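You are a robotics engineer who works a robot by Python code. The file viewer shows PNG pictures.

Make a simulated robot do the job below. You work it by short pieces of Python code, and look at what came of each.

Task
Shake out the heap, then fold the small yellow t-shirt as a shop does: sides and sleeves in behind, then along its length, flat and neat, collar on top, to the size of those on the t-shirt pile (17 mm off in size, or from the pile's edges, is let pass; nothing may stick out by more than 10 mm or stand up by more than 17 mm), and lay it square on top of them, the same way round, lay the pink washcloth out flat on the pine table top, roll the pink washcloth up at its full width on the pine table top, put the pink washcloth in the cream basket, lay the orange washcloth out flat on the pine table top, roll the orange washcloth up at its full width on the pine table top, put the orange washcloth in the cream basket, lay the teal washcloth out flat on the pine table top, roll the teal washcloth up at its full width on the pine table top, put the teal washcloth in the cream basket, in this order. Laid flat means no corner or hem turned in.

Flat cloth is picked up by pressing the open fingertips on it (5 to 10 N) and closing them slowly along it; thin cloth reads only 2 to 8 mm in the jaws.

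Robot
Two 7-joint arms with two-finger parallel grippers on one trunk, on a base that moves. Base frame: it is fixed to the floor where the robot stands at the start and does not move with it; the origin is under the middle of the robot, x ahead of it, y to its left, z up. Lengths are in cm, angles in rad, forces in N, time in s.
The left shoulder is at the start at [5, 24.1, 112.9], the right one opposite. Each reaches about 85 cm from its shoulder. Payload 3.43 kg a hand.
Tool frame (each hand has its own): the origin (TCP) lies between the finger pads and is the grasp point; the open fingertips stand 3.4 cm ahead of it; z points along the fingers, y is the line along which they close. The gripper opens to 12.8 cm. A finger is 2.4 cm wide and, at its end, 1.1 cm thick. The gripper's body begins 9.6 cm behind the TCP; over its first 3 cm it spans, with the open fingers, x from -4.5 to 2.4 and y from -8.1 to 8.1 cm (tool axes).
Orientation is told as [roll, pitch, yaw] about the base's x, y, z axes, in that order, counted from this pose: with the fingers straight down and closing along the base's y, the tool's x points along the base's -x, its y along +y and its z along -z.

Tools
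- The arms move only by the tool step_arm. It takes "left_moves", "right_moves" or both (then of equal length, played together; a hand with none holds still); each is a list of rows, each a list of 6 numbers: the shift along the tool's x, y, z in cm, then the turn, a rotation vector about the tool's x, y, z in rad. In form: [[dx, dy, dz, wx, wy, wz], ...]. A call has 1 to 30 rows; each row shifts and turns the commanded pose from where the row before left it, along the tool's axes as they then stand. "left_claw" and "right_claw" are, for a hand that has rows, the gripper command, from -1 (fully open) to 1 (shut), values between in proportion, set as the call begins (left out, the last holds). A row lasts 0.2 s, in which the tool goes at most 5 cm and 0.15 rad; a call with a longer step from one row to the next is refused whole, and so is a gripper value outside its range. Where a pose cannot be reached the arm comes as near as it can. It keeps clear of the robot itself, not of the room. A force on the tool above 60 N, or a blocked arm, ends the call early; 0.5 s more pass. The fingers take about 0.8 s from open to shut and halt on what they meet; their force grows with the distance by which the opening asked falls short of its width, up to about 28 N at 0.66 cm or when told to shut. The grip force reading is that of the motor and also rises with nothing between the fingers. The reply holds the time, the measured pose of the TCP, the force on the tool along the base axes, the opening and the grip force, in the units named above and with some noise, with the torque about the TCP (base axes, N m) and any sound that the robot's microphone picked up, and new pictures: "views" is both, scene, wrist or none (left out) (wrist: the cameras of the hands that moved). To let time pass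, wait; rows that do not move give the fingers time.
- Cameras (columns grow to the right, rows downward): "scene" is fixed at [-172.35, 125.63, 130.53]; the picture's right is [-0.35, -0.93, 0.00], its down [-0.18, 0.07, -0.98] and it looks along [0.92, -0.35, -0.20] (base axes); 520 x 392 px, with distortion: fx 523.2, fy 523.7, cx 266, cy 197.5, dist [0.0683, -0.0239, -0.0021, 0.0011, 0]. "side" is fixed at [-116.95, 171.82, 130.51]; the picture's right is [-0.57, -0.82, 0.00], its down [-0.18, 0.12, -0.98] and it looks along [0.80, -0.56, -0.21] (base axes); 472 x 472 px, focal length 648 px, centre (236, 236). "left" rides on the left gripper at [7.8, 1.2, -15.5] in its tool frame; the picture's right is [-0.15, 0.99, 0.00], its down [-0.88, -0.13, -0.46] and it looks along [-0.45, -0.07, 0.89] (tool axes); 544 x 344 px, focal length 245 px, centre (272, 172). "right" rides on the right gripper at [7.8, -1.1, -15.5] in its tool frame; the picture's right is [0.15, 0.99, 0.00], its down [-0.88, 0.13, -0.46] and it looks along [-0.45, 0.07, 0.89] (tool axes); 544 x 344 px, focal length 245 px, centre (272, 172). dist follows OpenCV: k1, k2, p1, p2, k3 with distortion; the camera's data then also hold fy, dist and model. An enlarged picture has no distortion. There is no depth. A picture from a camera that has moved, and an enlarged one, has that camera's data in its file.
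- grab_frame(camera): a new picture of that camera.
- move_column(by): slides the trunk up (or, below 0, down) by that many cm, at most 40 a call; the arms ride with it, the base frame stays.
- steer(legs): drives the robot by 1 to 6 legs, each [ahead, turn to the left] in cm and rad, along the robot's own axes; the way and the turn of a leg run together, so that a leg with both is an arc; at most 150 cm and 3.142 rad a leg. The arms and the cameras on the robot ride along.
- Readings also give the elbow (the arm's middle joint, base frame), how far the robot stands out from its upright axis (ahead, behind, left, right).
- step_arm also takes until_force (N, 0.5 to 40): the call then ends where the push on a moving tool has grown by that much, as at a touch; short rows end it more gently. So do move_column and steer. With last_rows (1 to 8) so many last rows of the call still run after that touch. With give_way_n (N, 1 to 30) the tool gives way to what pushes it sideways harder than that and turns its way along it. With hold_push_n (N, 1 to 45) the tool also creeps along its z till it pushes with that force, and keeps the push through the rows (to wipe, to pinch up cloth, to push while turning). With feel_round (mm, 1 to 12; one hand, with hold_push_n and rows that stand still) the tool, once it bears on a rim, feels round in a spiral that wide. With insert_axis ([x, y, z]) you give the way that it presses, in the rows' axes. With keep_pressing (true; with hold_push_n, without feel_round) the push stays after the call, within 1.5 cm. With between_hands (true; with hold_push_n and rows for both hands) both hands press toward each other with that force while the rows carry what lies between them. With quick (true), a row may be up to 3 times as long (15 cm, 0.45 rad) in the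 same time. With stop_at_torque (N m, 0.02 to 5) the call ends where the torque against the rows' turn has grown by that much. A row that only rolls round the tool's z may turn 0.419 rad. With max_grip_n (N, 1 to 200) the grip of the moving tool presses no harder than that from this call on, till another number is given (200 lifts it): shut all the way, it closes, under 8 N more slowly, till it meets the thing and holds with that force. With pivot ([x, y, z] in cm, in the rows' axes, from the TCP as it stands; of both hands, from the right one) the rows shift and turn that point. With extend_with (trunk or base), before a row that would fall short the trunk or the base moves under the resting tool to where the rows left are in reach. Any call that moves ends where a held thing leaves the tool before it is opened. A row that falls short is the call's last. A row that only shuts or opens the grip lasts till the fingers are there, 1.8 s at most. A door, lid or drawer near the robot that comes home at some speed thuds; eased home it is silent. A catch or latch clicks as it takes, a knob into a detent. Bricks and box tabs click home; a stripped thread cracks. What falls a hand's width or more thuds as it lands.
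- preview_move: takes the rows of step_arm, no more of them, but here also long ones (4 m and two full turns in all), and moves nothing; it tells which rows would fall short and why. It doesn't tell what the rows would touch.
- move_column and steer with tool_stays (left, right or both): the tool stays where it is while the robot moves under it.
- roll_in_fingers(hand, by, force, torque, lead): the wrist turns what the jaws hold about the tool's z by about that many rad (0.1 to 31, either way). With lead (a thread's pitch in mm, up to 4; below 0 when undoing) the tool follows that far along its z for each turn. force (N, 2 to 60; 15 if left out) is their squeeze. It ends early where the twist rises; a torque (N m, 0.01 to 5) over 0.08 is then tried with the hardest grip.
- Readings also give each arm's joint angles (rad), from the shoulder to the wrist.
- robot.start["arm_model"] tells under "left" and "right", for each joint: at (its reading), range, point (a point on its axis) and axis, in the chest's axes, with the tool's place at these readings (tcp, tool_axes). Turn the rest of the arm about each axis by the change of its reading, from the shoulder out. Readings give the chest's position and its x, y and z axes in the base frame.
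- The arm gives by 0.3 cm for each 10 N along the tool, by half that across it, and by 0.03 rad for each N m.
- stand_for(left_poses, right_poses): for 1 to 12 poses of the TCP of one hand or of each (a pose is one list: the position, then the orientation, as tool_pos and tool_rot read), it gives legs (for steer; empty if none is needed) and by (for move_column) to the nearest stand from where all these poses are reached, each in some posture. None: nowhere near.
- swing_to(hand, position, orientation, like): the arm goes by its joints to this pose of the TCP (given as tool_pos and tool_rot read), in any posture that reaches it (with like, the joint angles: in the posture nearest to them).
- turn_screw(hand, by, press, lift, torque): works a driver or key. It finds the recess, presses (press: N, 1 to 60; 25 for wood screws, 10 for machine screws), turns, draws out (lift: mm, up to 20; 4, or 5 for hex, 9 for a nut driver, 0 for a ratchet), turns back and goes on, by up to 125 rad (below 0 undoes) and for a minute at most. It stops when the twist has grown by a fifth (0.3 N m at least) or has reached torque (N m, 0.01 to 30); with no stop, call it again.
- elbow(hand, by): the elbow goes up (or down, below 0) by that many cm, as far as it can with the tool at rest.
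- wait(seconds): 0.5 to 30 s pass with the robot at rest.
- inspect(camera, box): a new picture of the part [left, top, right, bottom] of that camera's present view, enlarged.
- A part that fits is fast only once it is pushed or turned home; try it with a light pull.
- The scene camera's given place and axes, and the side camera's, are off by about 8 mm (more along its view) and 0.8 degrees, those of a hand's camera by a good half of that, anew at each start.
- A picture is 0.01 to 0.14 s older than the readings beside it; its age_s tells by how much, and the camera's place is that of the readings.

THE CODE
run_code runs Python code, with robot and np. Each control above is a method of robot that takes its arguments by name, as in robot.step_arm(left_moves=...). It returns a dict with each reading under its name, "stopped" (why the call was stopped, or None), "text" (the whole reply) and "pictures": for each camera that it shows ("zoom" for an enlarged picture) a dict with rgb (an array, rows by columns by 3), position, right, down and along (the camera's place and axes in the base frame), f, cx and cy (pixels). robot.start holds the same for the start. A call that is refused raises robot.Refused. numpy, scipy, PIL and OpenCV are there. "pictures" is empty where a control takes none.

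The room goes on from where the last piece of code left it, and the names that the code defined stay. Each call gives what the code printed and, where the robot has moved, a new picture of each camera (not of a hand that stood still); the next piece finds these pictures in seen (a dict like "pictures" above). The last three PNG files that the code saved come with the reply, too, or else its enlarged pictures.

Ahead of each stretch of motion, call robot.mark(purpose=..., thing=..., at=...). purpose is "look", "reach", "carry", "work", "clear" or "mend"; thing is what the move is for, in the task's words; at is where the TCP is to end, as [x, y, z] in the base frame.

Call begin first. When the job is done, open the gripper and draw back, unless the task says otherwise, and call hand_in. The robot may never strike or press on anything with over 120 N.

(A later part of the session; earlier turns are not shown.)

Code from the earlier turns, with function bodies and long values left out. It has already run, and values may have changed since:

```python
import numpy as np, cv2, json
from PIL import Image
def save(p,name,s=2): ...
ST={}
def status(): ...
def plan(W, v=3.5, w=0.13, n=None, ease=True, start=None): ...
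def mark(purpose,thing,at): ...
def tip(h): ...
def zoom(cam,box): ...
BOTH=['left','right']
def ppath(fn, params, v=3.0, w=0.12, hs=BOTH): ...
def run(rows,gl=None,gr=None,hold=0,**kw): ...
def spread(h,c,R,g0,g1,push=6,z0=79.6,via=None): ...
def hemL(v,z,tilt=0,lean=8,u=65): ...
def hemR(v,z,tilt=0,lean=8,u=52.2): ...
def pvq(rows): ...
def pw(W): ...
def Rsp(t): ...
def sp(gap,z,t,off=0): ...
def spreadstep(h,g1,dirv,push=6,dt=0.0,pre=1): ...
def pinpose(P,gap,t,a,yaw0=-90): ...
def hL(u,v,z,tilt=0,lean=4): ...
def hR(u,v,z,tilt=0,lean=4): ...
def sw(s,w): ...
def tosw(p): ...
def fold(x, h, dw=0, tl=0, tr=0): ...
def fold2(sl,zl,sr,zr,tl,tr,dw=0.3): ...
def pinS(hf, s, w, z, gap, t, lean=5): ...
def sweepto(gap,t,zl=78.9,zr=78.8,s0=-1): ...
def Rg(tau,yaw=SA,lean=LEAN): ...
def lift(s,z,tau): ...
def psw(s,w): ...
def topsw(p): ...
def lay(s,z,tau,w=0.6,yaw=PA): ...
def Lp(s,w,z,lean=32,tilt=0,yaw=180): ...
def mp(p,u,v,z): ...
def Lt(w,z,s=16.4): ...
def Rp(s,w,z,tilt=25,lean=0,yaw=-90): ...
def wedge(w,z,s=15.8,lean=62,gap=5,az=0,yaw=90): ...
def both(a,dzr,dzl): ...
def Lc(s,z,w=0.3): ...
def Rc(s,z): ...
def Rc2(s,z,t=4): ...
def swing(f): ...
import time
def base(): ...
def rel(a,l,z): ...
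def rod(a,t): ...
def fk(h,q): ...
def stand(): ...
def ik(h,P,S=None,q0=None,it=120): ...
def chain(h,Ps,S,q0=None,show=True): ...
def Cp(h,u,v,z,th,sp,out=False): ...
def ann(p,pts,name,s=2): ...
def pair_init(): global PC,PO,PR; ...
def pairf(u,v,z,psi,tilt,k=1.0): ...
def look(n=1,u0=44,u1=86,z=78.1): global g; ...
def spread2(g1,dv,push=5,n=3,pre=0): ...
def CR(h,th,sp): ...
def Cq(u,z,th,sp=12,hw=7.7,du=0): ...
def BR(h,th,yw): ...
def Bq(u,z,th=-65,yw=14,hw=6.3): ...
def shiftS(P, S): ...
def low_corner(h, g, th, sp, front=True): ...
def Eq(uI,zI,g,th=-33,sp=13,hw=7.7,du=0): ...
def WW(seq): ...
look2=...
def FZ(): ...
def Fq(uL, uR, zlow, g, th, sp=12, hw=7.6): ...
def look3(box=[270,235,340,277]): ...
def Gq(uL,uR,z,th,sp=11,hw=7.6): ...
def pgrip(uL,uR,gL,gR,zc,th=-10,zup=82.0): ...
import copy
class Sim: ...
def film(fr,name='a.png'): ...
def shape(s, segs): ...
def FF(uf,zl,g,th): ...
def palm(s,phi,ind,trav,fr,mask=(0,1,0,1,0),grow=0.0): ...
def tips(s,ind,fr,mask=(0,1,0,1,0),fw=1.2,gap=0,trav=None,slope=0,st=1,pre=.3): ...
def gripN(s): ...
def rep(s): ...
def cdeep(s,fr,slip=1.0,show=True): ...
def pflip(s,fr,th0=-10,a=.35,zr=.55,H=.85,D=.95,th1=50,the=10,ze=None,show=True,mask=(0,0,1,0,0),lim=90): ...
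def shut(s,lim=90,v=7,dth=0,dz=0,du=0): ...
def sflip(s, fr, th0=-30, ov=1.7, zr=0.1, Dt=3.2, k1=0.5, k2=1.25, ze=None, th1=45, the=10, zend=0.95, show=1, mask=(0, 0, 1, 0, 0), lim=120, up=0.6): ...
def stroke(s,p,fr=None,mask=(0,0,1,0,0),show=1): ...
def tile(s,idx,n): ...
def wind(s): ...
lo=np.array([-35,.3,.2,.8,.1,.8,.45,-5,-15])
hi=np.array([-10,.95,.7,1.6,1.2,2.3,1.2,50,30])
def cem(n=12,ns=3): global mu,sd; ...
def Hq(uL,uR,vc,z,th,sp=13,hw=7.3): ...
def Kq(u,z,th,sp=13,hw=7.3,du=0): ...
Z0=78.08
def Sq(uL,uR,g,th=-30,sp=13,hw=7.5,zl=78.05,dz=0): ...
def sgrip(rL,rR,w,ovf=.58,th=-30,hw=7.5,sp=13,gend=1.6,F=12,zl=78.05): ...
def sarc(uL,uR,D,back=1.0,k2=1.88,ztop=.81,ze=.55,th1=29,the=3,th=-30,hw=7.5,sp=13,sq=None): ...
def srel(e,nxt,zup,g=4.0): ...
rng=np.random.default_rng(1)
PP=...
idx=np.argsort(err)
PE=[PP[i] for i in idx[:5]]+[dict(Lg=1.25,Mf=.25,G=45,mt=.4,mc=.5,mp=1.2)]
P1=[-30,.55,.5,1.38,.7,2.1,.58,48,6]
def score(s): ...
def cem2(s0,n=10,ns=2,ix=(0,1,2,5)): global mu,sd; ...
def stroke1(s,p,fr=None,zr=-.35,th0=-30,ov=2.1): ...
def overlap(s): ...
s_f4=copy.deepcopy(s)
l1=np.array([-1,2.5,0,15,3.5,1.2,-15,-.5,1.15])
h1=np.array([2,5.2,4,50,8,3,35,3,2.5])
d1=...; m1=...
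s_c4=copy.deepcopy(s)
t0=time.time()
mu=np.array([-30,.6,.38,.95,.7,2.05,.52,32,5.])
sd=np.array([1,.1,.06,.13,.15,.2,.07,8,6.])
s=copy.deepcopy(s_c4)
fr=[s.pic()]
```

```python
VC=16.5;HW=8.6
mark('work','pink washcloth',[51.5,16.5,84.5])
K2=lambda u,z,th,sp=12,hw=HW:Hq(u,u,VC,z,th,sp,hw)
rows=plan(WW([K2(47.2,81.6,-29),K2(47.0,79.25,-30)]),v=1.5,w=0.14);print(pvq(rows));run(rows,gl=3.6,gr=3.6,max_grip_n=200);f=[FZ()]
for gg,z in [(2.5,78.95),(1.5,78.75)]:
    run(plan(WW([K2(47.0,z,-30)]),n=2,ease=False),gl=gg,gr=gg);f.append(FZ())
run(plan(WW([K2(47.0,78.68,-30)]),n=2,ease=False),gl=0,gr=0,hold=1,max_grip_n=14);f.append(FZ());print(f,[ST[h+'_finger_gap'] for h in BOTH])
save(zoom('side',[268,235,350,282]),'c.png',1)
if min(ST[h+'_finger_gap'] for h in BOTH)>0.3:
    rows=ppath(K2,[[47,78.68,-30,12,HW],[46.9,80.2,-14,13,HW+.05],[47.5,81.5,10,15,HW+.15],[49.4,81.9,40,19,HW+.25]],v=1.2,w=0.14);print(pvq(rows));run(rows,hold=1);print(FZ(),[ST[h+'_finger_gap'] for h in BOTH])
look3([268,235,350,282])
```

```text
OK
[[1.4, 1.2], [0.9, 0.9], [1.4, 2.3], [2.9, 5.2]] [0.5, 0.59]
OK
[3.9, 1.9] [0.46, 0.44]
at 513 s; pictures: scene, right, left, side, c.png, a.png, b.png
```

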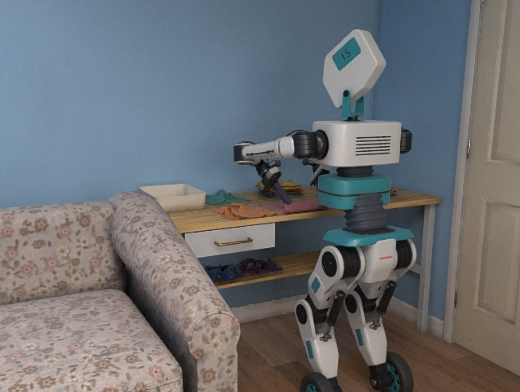

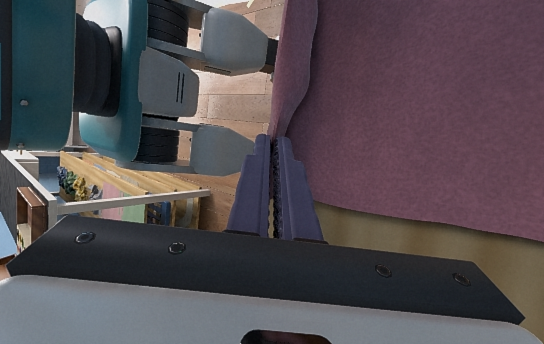

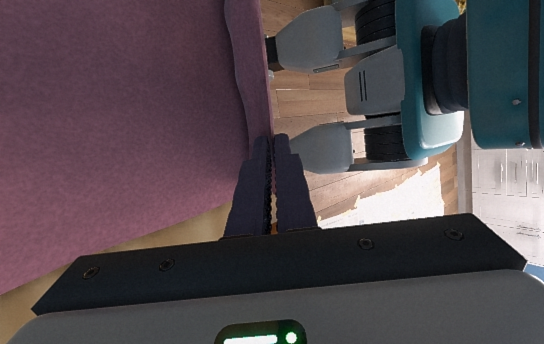

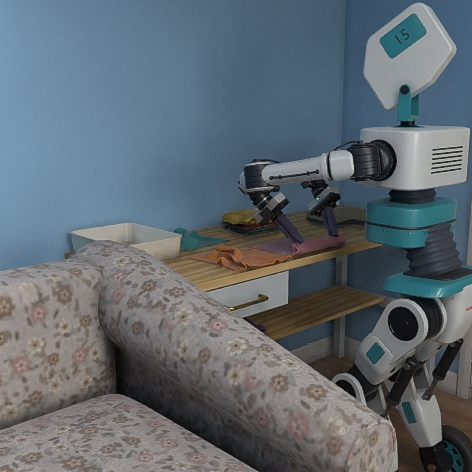

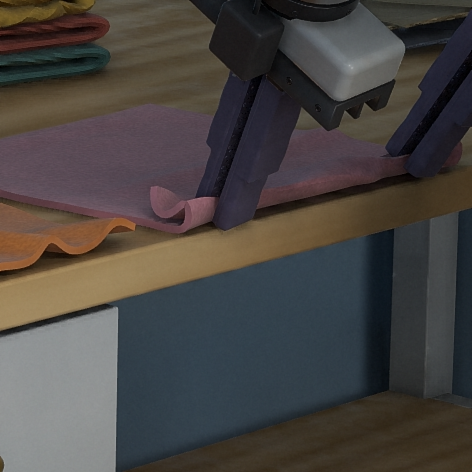

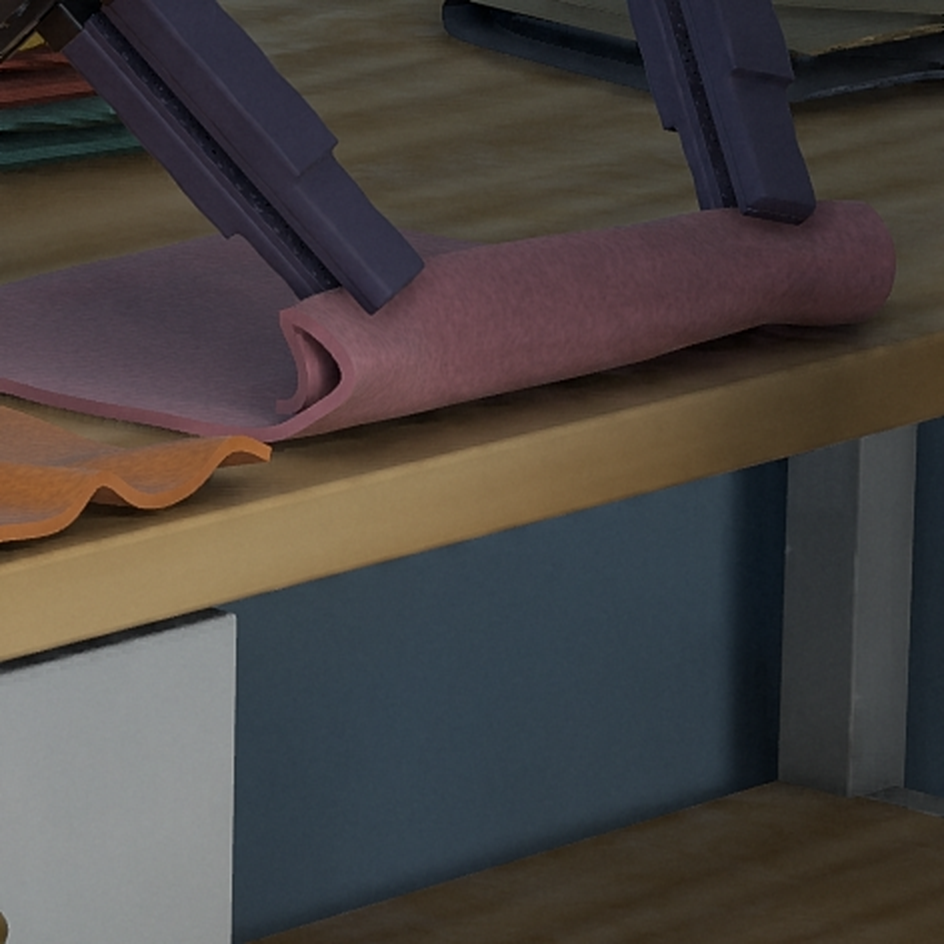

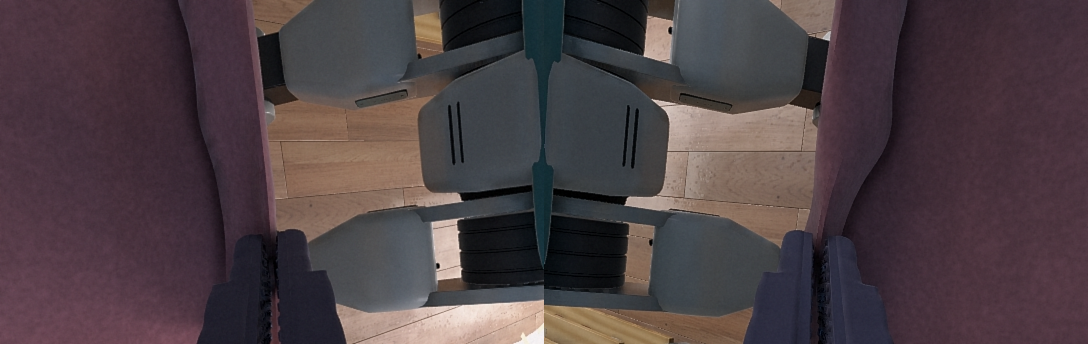

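```python
import inspect as _i
status()
print(stand())
```

```text
left p [51.44 26.39 84.31] ypr [102.7  14.5  41.6] gap 0.46 gf 12.9 F [-1.3 -4.4  3.9] q [1.382, 0.447, -1.628, 1.162, -0.963, 1.663, -0.759] elb [ 42.  52. 107.]
right p [51.42  6.62 84.12] ypr [-102.8   14.4  -42.1] gap 0.44 gf 12.1 F [-0.2  2.4  1.9] q [1.55, 0.414, -1.955, 1.162, -0.714, 1.534, -0.862] elb [ 44. -18. 112.]
t 513.2 stopped None chest [  9.33  16.29 112.89]
(np.float64(9.33020063700149), np.float64(16.2879266965841), np.float64(112.89), np.float64(0.40107045659157664))
at 513 s; pictures: none, as the robot has not moved
```

```python
print(tip('left'),tip('right'))
mark('work','pink washcloth',[53.35,25.3,79.5])
rows=ppath(K2,[(49.4,81.9,40,19,8.85),(51.7,81.05,38,17,8.8),(53.2,79.6,22,14,8.7),(53.35,79.5,6,13,8.65)],v=1.2,w=0.14)
print(pvq(rows),len(rows['left']))
run(rows);print(FZ(),[ST[h+'_finger_gap'] for h in BOTH])
look3([255,230,345,280])
```

```text
[49.37 25.28 81.85] [49.34  7.74 81.68]
OK 8
[1.6, 1.9] [0.46, 0.42]
at 516 s; pictures: scene, right, left, side, a.png, b.png
```

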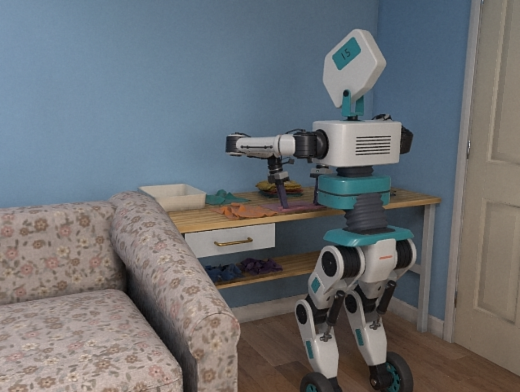

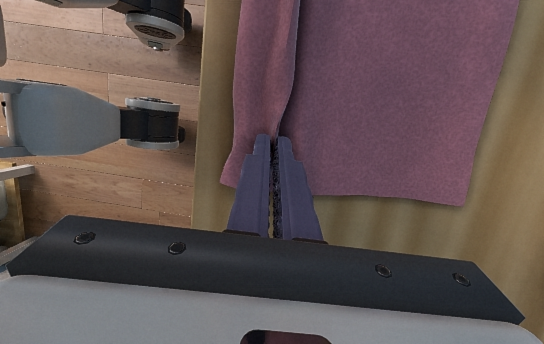

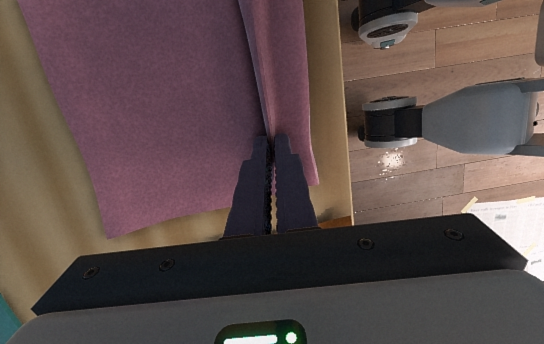

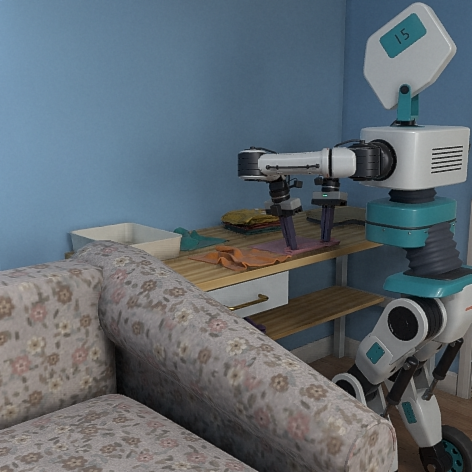

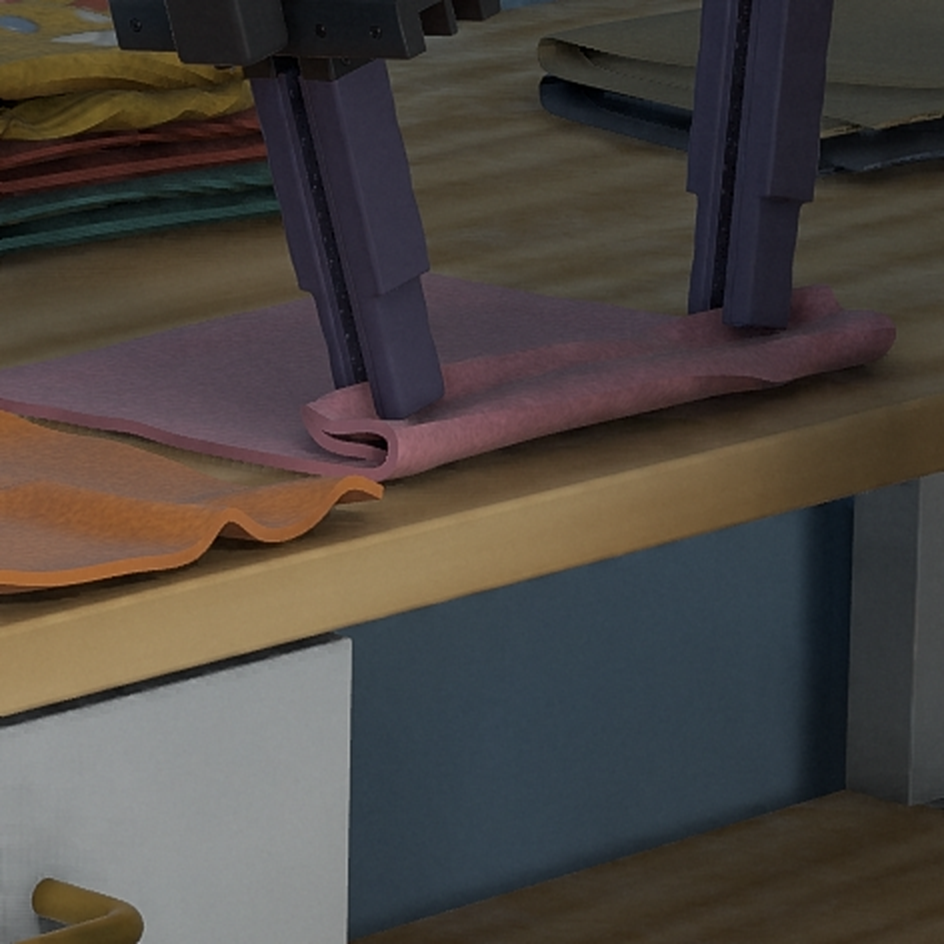

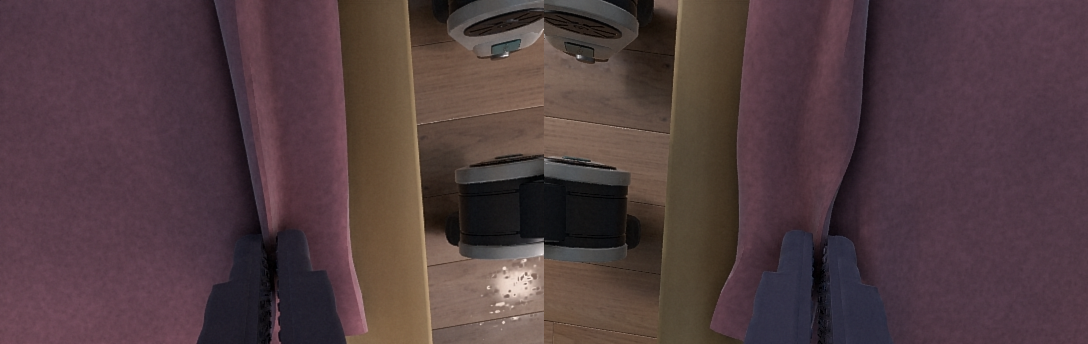

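```python
mark('work','pink washcloth',[51.5,25.1,83.0])
e=[53.35,53.35,VC,79.5,6,13,8.65]
uL,uR,_,z,the,sp,hw=e
run(plan(WW([Hq(uL+.9,uR+.9,VC,z+.2,the/2,sp,hw)]),n=2,ease=False),gl=2.3,gr=2.3,max_grip_n=200)
rows=plan(WW([Hq(uL+.9,uR+.9,VC,82.0,-4,sp,hw),Hq(uL-1.5,uR-1.5,VC,83.2,-22,sp,8.4)]),v=1.6,w=0.145);print(pvq(rows));run(rows,gl=3.8,gr=3.8)
look2(42,62,79.0,[255,230,345,280])
```

```text
OK
at 518 s; pictures: scene, right, left, side, a.png, b.png
```

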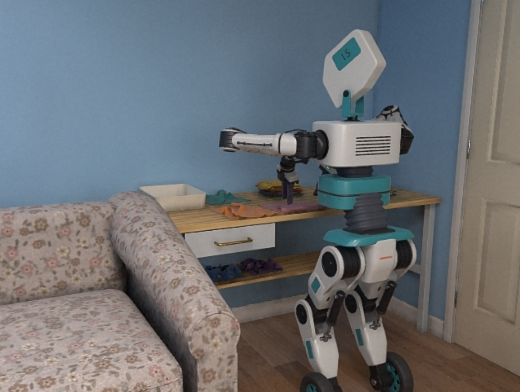

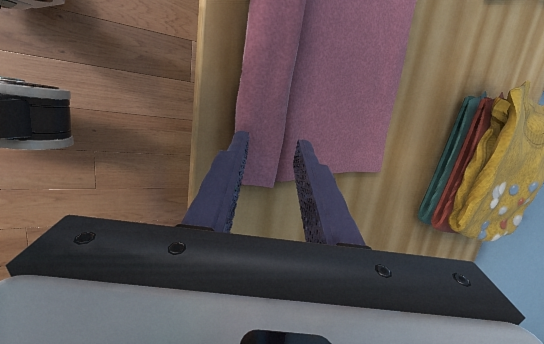

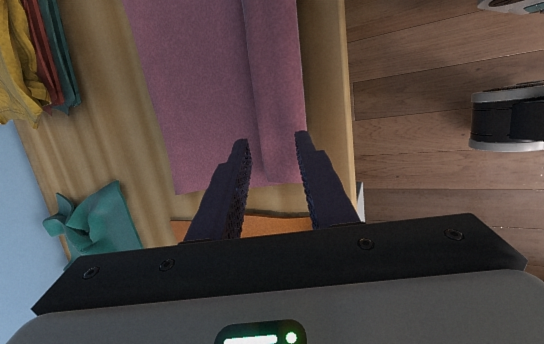

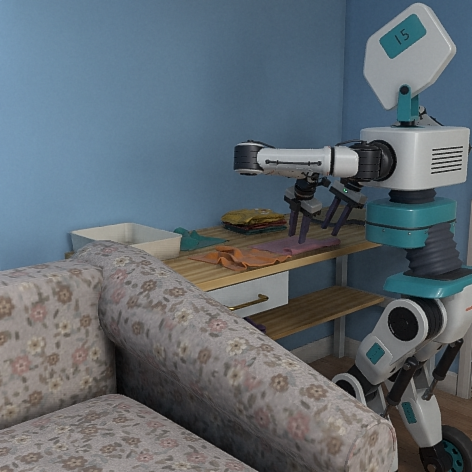

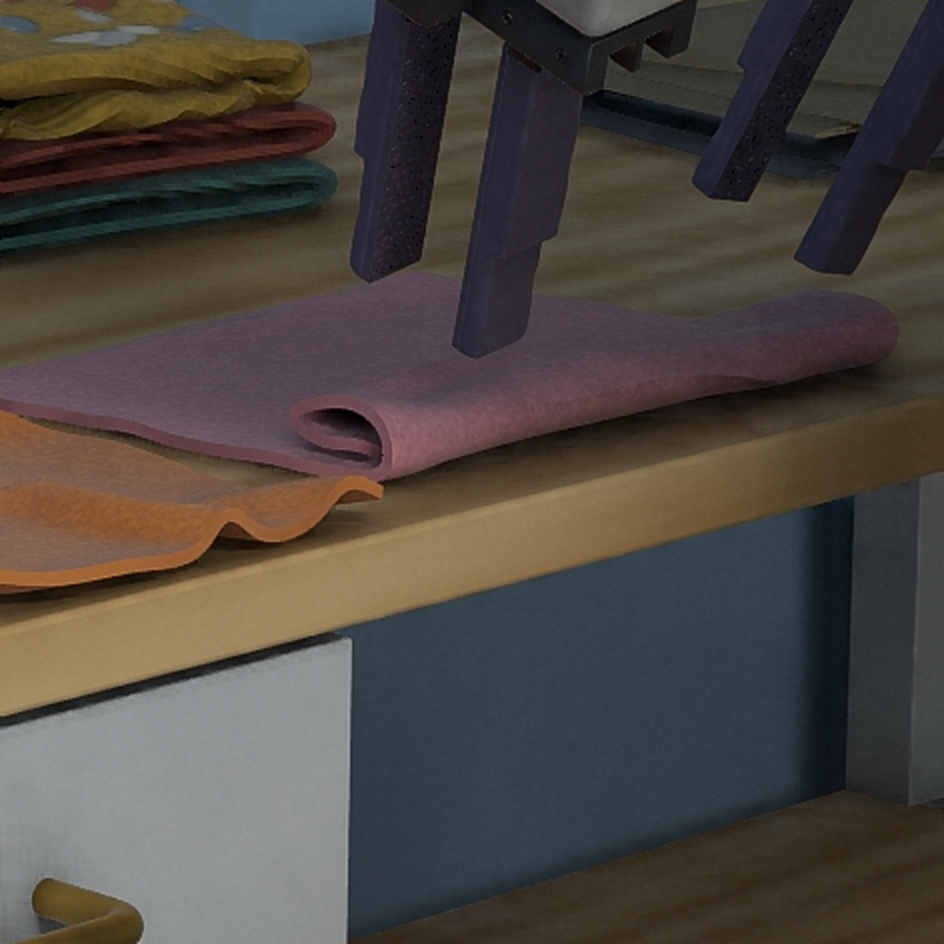

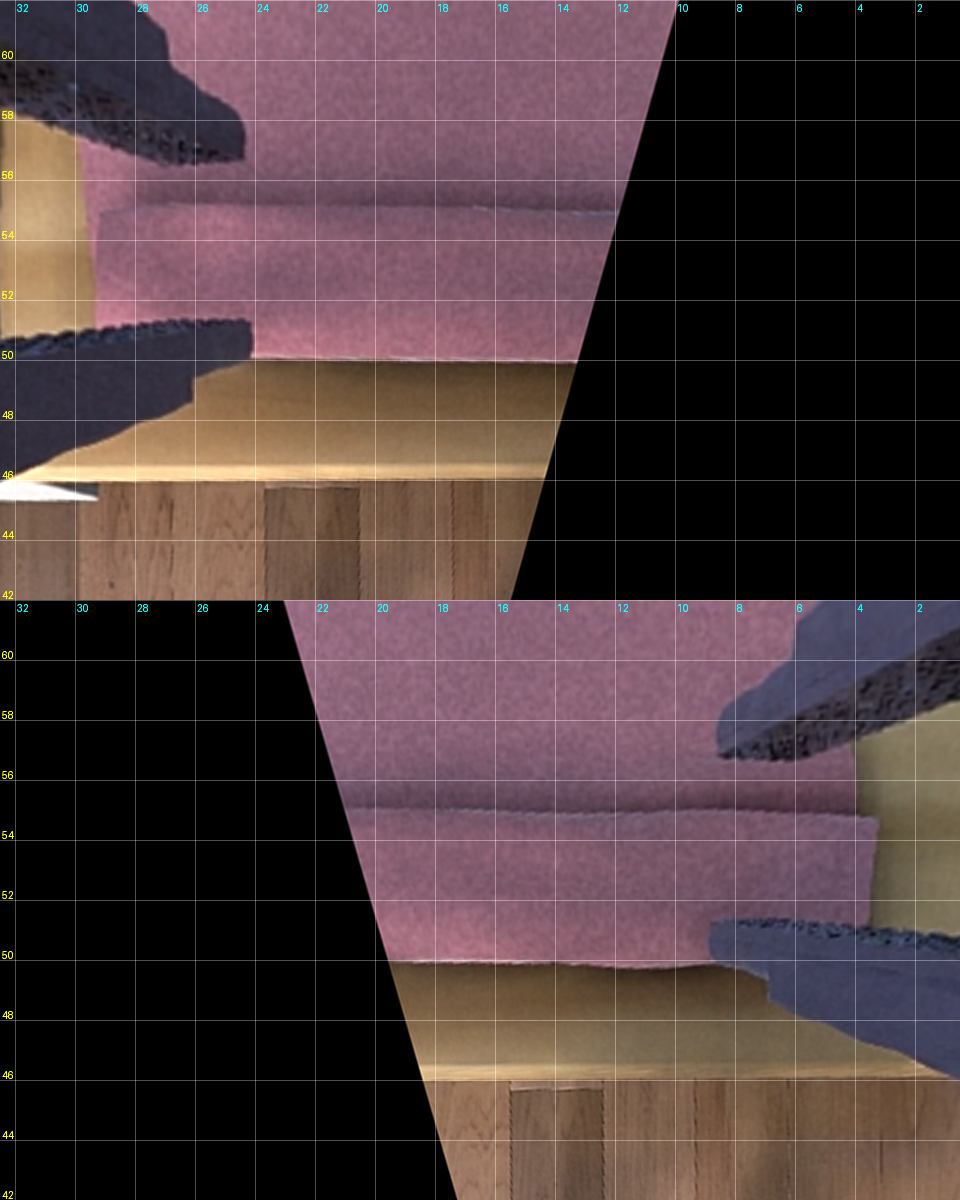

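```python
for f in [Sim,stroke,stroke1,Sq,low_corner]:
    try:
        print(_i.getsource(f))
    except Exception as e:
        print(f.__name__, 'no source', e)
print(PE)
look(1,44,80,78.2)
```

```text
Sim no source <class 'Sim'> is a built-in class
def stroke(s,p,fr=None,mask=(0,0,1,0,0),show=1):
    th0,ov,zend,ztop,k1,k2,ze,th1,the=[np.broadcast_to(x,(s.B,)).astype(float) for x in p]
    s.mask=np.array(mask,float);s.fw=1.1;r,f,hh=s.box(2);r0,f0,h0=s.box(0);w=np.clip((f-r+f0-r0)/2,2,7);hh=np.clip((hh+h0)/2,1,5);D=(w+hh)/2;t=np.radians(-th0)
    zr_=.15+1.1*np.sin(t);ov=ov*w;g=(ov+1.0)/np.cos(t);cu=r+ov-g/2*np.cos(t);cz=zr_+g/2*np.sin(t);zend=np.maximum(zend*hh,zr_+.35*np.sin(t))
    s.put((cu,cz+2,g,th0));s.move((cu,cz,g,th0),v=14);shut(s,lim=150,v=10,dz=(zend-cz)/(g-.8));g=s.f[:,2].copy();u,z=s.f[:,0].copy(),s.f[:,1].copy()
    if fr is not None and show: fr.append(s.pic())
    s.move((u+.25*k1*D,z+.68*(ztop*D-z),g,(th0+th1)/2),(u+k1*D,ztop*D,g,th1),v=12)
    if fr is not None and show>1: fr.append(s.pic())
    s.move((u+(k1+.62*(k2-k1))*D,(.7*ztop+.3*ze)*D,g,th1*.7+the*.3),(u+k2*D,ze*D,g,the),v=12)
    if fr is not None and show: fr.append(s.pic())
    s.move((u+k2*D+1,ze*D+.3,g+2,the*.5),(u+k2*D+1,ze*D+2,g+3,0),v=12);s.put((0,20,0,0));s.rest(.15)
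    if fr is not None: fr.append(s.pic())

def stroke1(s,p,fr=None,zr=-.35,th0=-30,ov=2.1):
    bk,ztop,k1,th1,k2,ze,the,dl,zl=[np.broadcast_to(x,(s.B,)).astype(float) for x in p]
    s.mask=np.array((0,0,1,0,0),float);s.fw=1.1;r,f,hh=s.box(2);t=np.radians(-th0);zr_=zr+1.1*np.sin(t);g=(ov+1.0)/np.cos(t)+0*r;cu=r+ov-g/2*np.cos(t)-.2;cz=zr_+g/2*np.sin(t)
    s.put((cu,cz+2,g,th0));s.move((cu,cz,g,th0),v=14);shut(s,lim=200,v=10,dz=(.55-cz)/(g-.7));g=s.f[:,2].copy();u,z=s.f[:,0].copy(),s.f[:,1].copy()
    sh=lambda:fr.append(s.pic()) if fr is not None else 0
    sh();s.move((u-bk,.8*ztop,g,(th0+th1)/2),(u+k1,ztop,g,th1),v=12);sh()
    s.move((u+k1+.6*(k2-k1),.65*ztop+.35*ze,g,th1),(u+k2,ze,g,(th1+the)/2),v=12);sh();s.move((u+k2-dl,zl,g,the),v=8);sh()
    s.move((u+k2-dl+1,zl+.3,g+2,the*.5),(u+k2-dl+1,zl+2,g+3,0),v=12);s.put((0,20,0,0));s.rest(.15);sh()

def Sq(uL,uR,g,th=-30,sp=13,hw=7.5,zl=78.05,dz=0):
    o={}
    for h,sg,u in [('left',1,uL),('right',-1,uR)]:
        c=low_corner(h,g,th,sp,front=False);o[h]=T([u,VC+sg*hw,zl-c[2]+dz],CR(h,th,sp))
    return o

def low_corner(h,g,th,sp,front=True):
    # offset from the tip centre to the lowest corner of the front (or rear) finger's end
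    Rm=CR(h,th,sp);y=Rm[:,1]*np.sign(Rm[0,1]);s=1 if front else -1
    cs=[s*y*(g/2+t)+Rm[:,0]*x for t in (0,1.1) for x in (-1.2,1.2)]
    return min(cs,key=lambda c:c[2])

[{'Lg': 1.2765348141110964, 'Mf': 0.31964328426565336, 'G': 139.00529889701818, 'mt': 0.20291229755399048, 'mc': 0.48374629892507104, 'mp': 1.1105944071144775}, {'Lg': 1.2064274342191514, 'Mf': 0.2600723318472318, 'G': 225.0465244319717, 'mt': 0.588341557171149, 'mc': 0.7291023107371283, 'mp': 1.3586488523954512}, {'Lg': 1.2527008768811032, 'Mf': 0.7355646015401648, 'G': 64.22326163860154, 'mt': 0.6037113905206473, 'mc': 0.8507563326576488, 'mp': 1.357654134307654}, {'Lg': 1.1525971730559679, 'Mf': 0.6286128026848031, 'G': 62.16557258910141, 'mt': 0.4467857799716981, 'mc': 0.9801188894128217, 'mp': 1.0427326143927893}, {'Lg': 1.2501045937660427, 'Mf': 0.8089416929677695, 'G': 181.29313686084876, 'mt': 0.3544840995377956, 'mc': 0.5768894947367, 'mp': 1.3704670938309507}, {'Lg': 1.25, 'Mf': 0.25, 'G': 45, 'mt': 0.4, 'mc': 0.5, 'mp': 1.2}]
at 518 s; pictures: a.png, b.png
```

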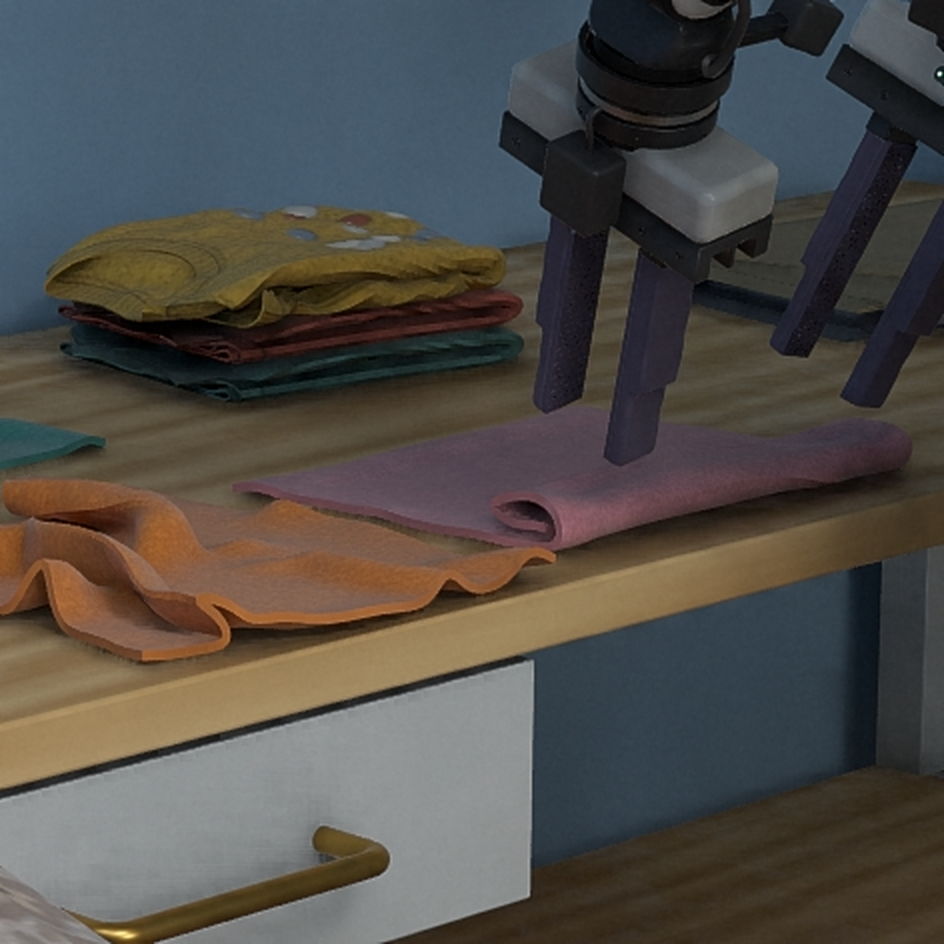

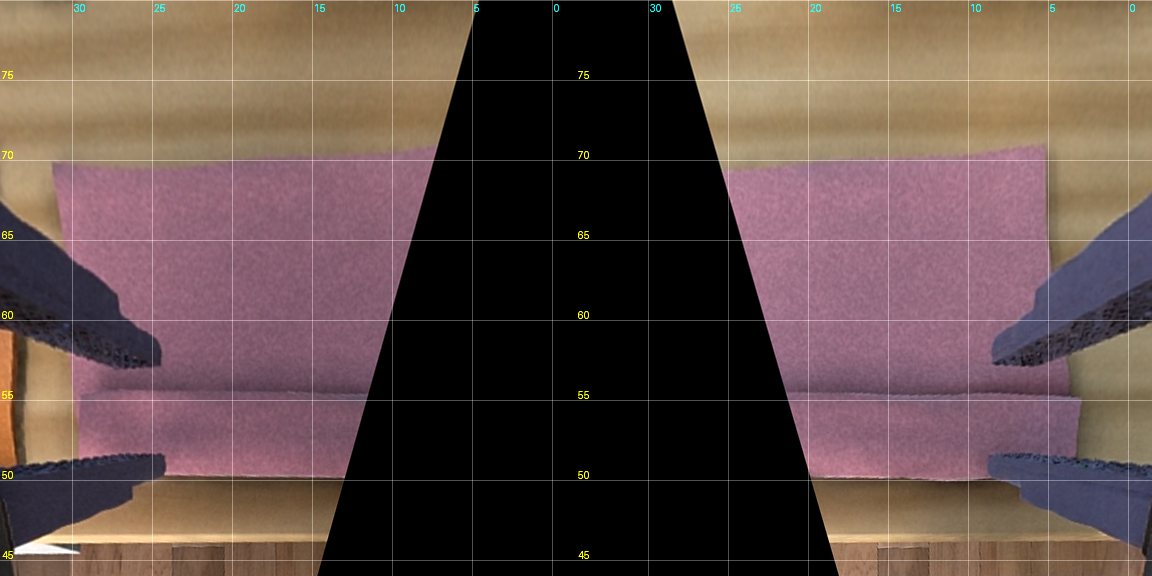

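```python
import time
print(mu.round(2))
s=Sim(PE);shape(s,[(2.9,0),(2.3,190),(2.4,0),(3.4,170),(18.5,0)]);s.rest(.3);rep(s)
s_one=s
t0=time.time();s=tile(s_one,range(6),1);fr=[s.pic()]
for i in range(2): stroke(s,mu,fr,show=2);rep(s)
Image.fromarray(np.vstack(fr)).save('c.png');print(time.time()-t0)
```

```text
[-30.74   0.49   0.42   0.92   0.56   2.03   0.47  33.26   6.65]
w [4.7 4.8 4.7 4.9 4.7 4.8] h [2.1 2.  2.1 1.8 2.1 2.1] turns [1. 1. 1. 1. 1. 1.] [1. 1. 1. 1. 1. 1.] u [-0.4 -0.5 -0.4 -0.5 -0.4 -0.4]
w [4.6 4.6 4.5 4.7 4.5 4.6] h [2.3 2.1 2.4 2.2 2.4 2.2] turns [1.6  1.59 1.62 1.62 1.6  1.59] [1.6  1.59 1.62 1.62 1.6  1.59] u [3.5 3.4 3.4 3.3 3.5 3.4]
w [4.7 4.6 4.3 4.5 4.5 4.5] h [2.7 2.6 2.8 2.7 2.7 2.6] turns [2.   2.   2.02 2.02 2.02 2.  ] [2.   2.   2.02 2.02 2.02 2.  ] u [7.3 7.2 7.2 6.9 7.3 7.1]
7.153550863265991
at 518 s; pictures: c.png
```

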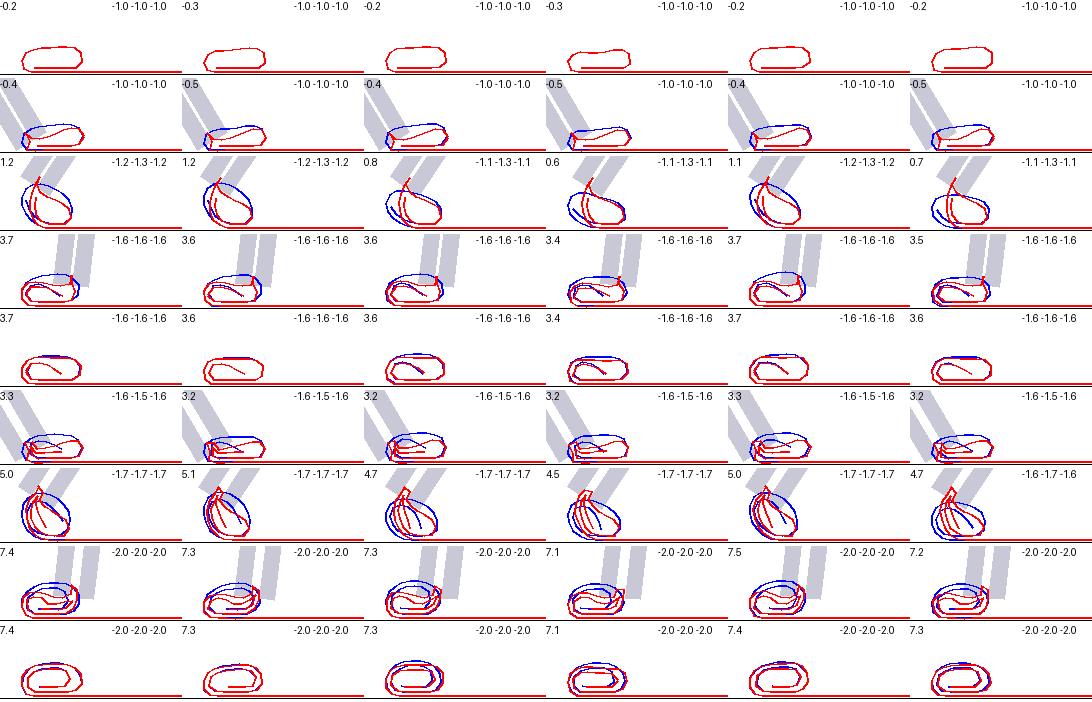

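```python
def sarc2(uL,uR,D,back=1.0,k2=2.03,ztop=.92,ze=.47,th1=33,the=6,th=-30,hw=8.4,sp=13,sk=0.,dv=0.,stop=None):
    global VC
    z=(tip('left')[2]+tip('right')[2])/2;bL,bR=back if np.ndim(back) else (back,back);a,b=uL-bL,uR-bR;k1=.58
    P=lambda k,zz,t,s_:[a+k*D-sk/2*k/k2,b+k*D+sk/2*k/k2,VC+dv*k/k2,zz,t,s_,hw]
    prm=[[uL,uR,VC,z,th,sp,hw],P(.03,z+.45*(Z0+ztop*D-z),th+14,sp),P(.2,z+.8*(Z0+ztop*D-z),(th+th1)/2+5,sp+2),P(k1,Z0+ztop*D,th1,sp+4),P(k1+.62*(k2-k1),Z0+(.7*ztop+.3*ze)*D,.7*th1+.3*the,sp+2),P(k2,Z0+ze*D,the,sp)]
    rows=ppath(Hq,prm,v=1.2,w=0.14);assert pvq(rows)=='OK',pvq(rows)
    r=run(rows);VC=VC+dv;print('arc',len(rows['left']),FZ(),[ST[h+'_finger_gap'] for h in BOTH]);return prm[-1]
print(Z0)
mark('work','pink washcloth',[57.0,25.3,79.7])
uL,uR=sgrip(50.1,49.9,5.0,ovf=.49,hw=8.4,F=12)
look3([255,230,345,280])
```

```text
78.08
grip [[1.5, 0.5], [0.7, 0.6], [-0.3, 0.6], [1.2, 1.0]] [0.71, 0.48]
at 523 s; pictures: scene, right, left, side, a.png, b.png
```

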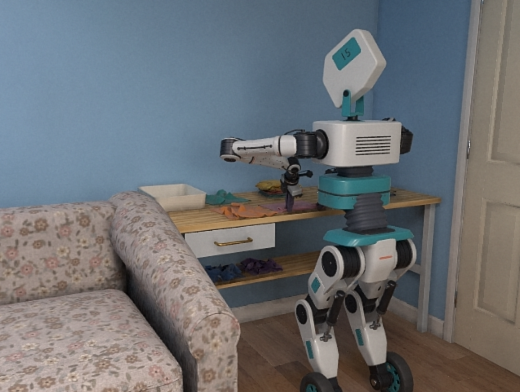

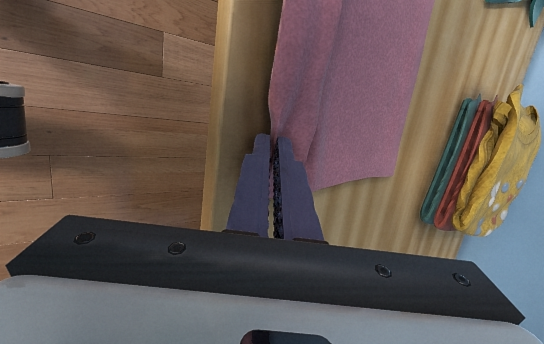

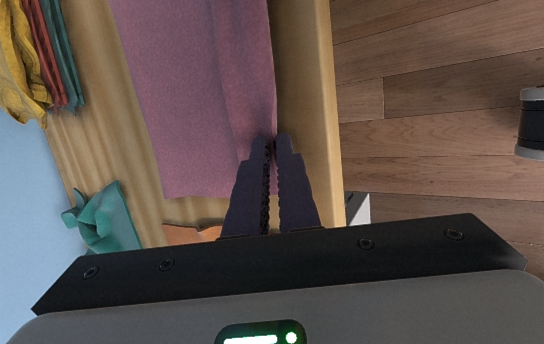

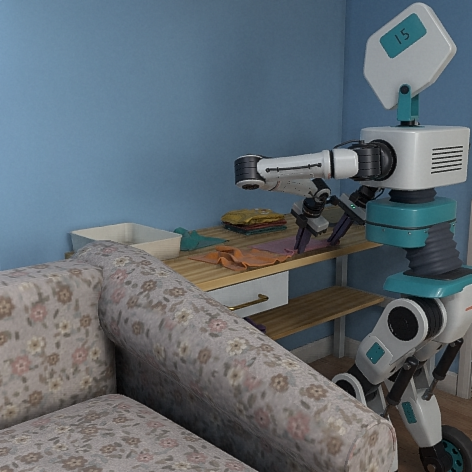

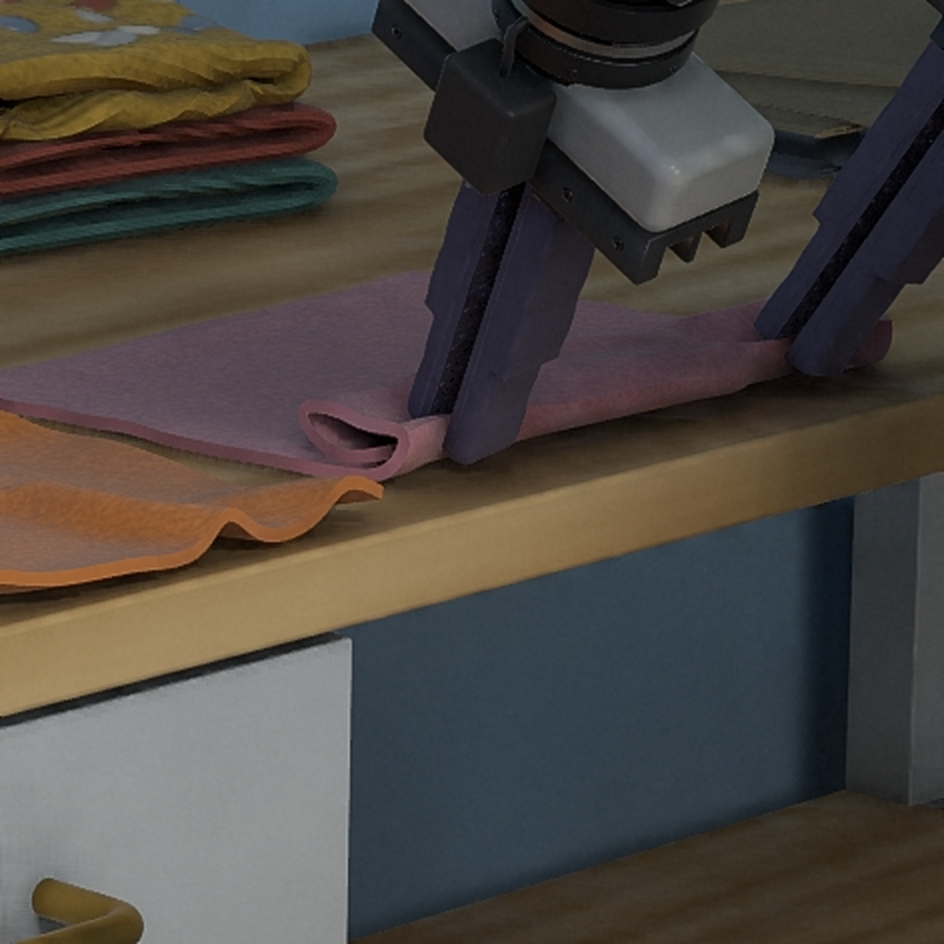

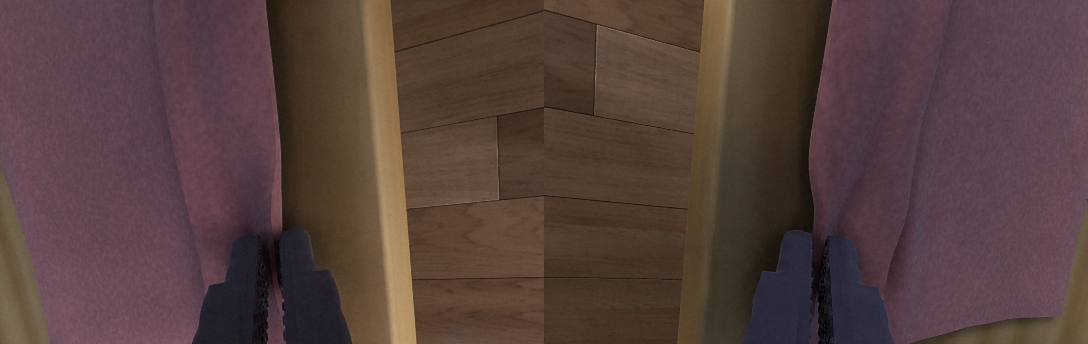

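```python
e=sarc2(uL,uR,3.65,back=1.0,sk=.5,dv=.3);print(e)
look3([255,230,345,280])
```

```text
arc 15 [5.6, 1.9] [0.53, 0.44]
[56.984500000000004, 57.2845, 16.8, 79.7955, 6, 13, 8.4]
at 526 s; pictures: scene, right, left, side, a.png, b.png
```

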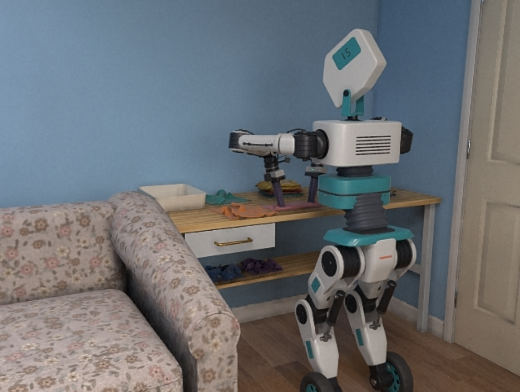

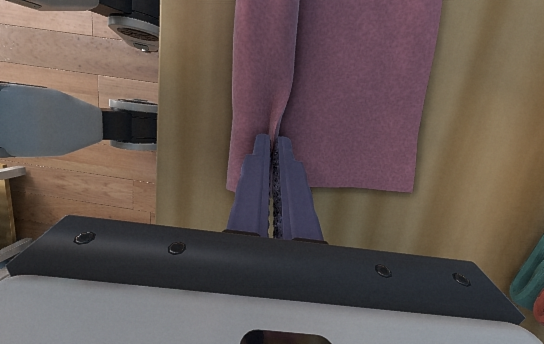

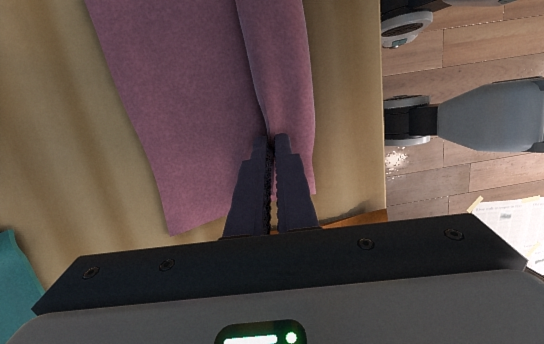

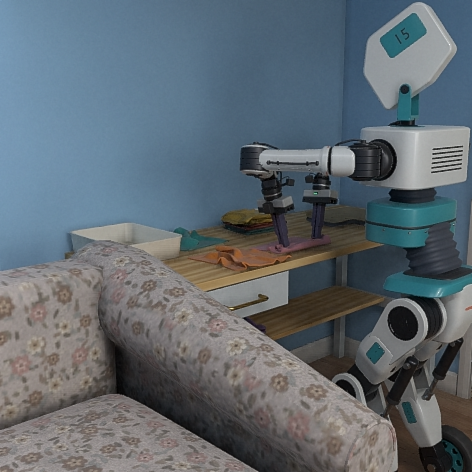

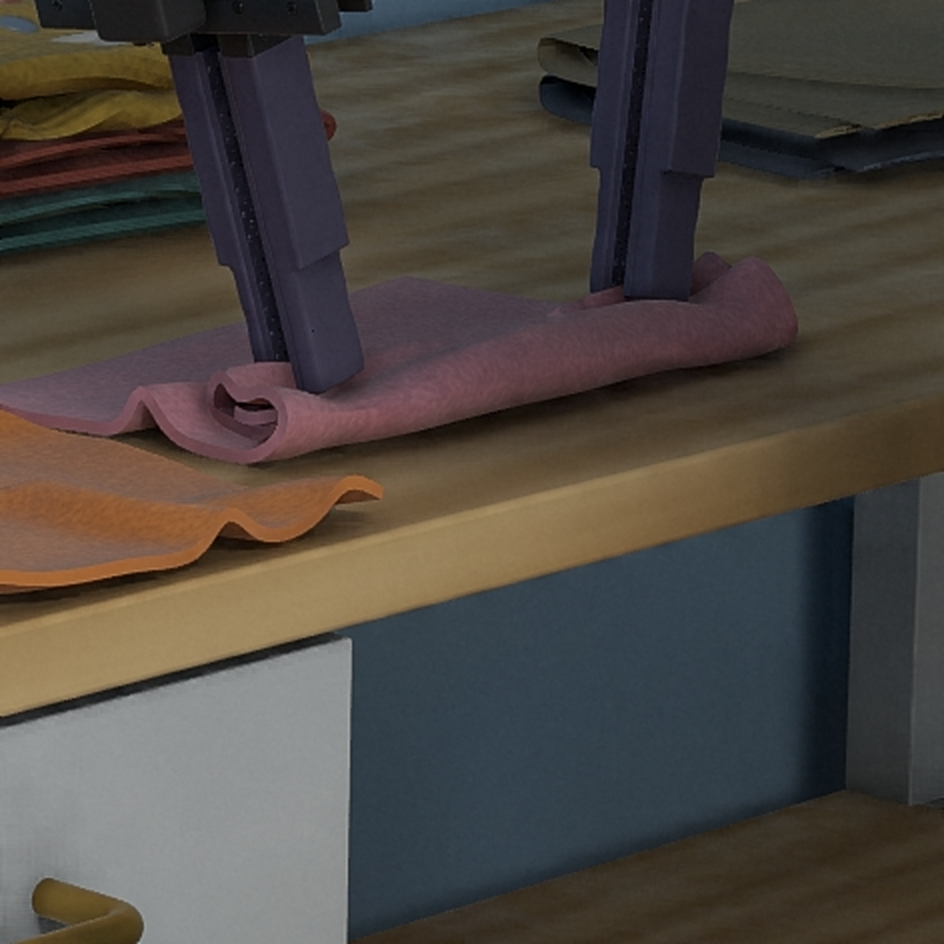

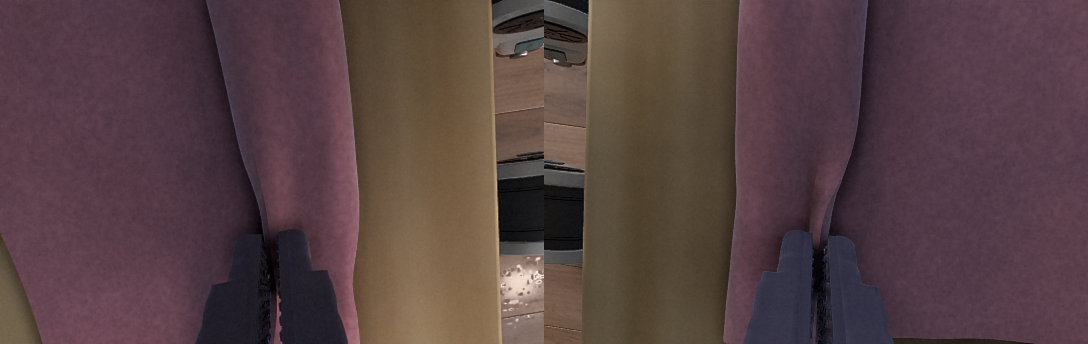

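```python
mark('work','pink washcloth',[55,25.2,83.2])
def srel2(e,nxt=-2.0,zup=83.2,g=4.0):
    uL,uR,_,z,the,sp,hw=e;g0=max(ST[h+'_finger_gap'] for h in BOTH)
    run(plan(WW([Hq(uL+.9,uR+.9,VC,z+.2,the/2,sp,hw)]),n=2,ease=False),gl=g0+1.8,gr=g0+1.8,max_grip_n=200)
    rows=plan(WW([Hq(uL+.9,uR+.9,VC,zup-1,-4,sp,hw),Hq(uL+nxt,uR+nxt,VC,zup,-22,sp,hw)]),v=1.6,w=0.145);assert pvq(rows)=='OK',pvq(rows);run(rows,gl=g,gr=g)
srel2(e)
look2(46,66,79.2,[255,230,345,280])
```

```text
at 529 s; pictures: scene, right, left, side, a.png, b.png
```

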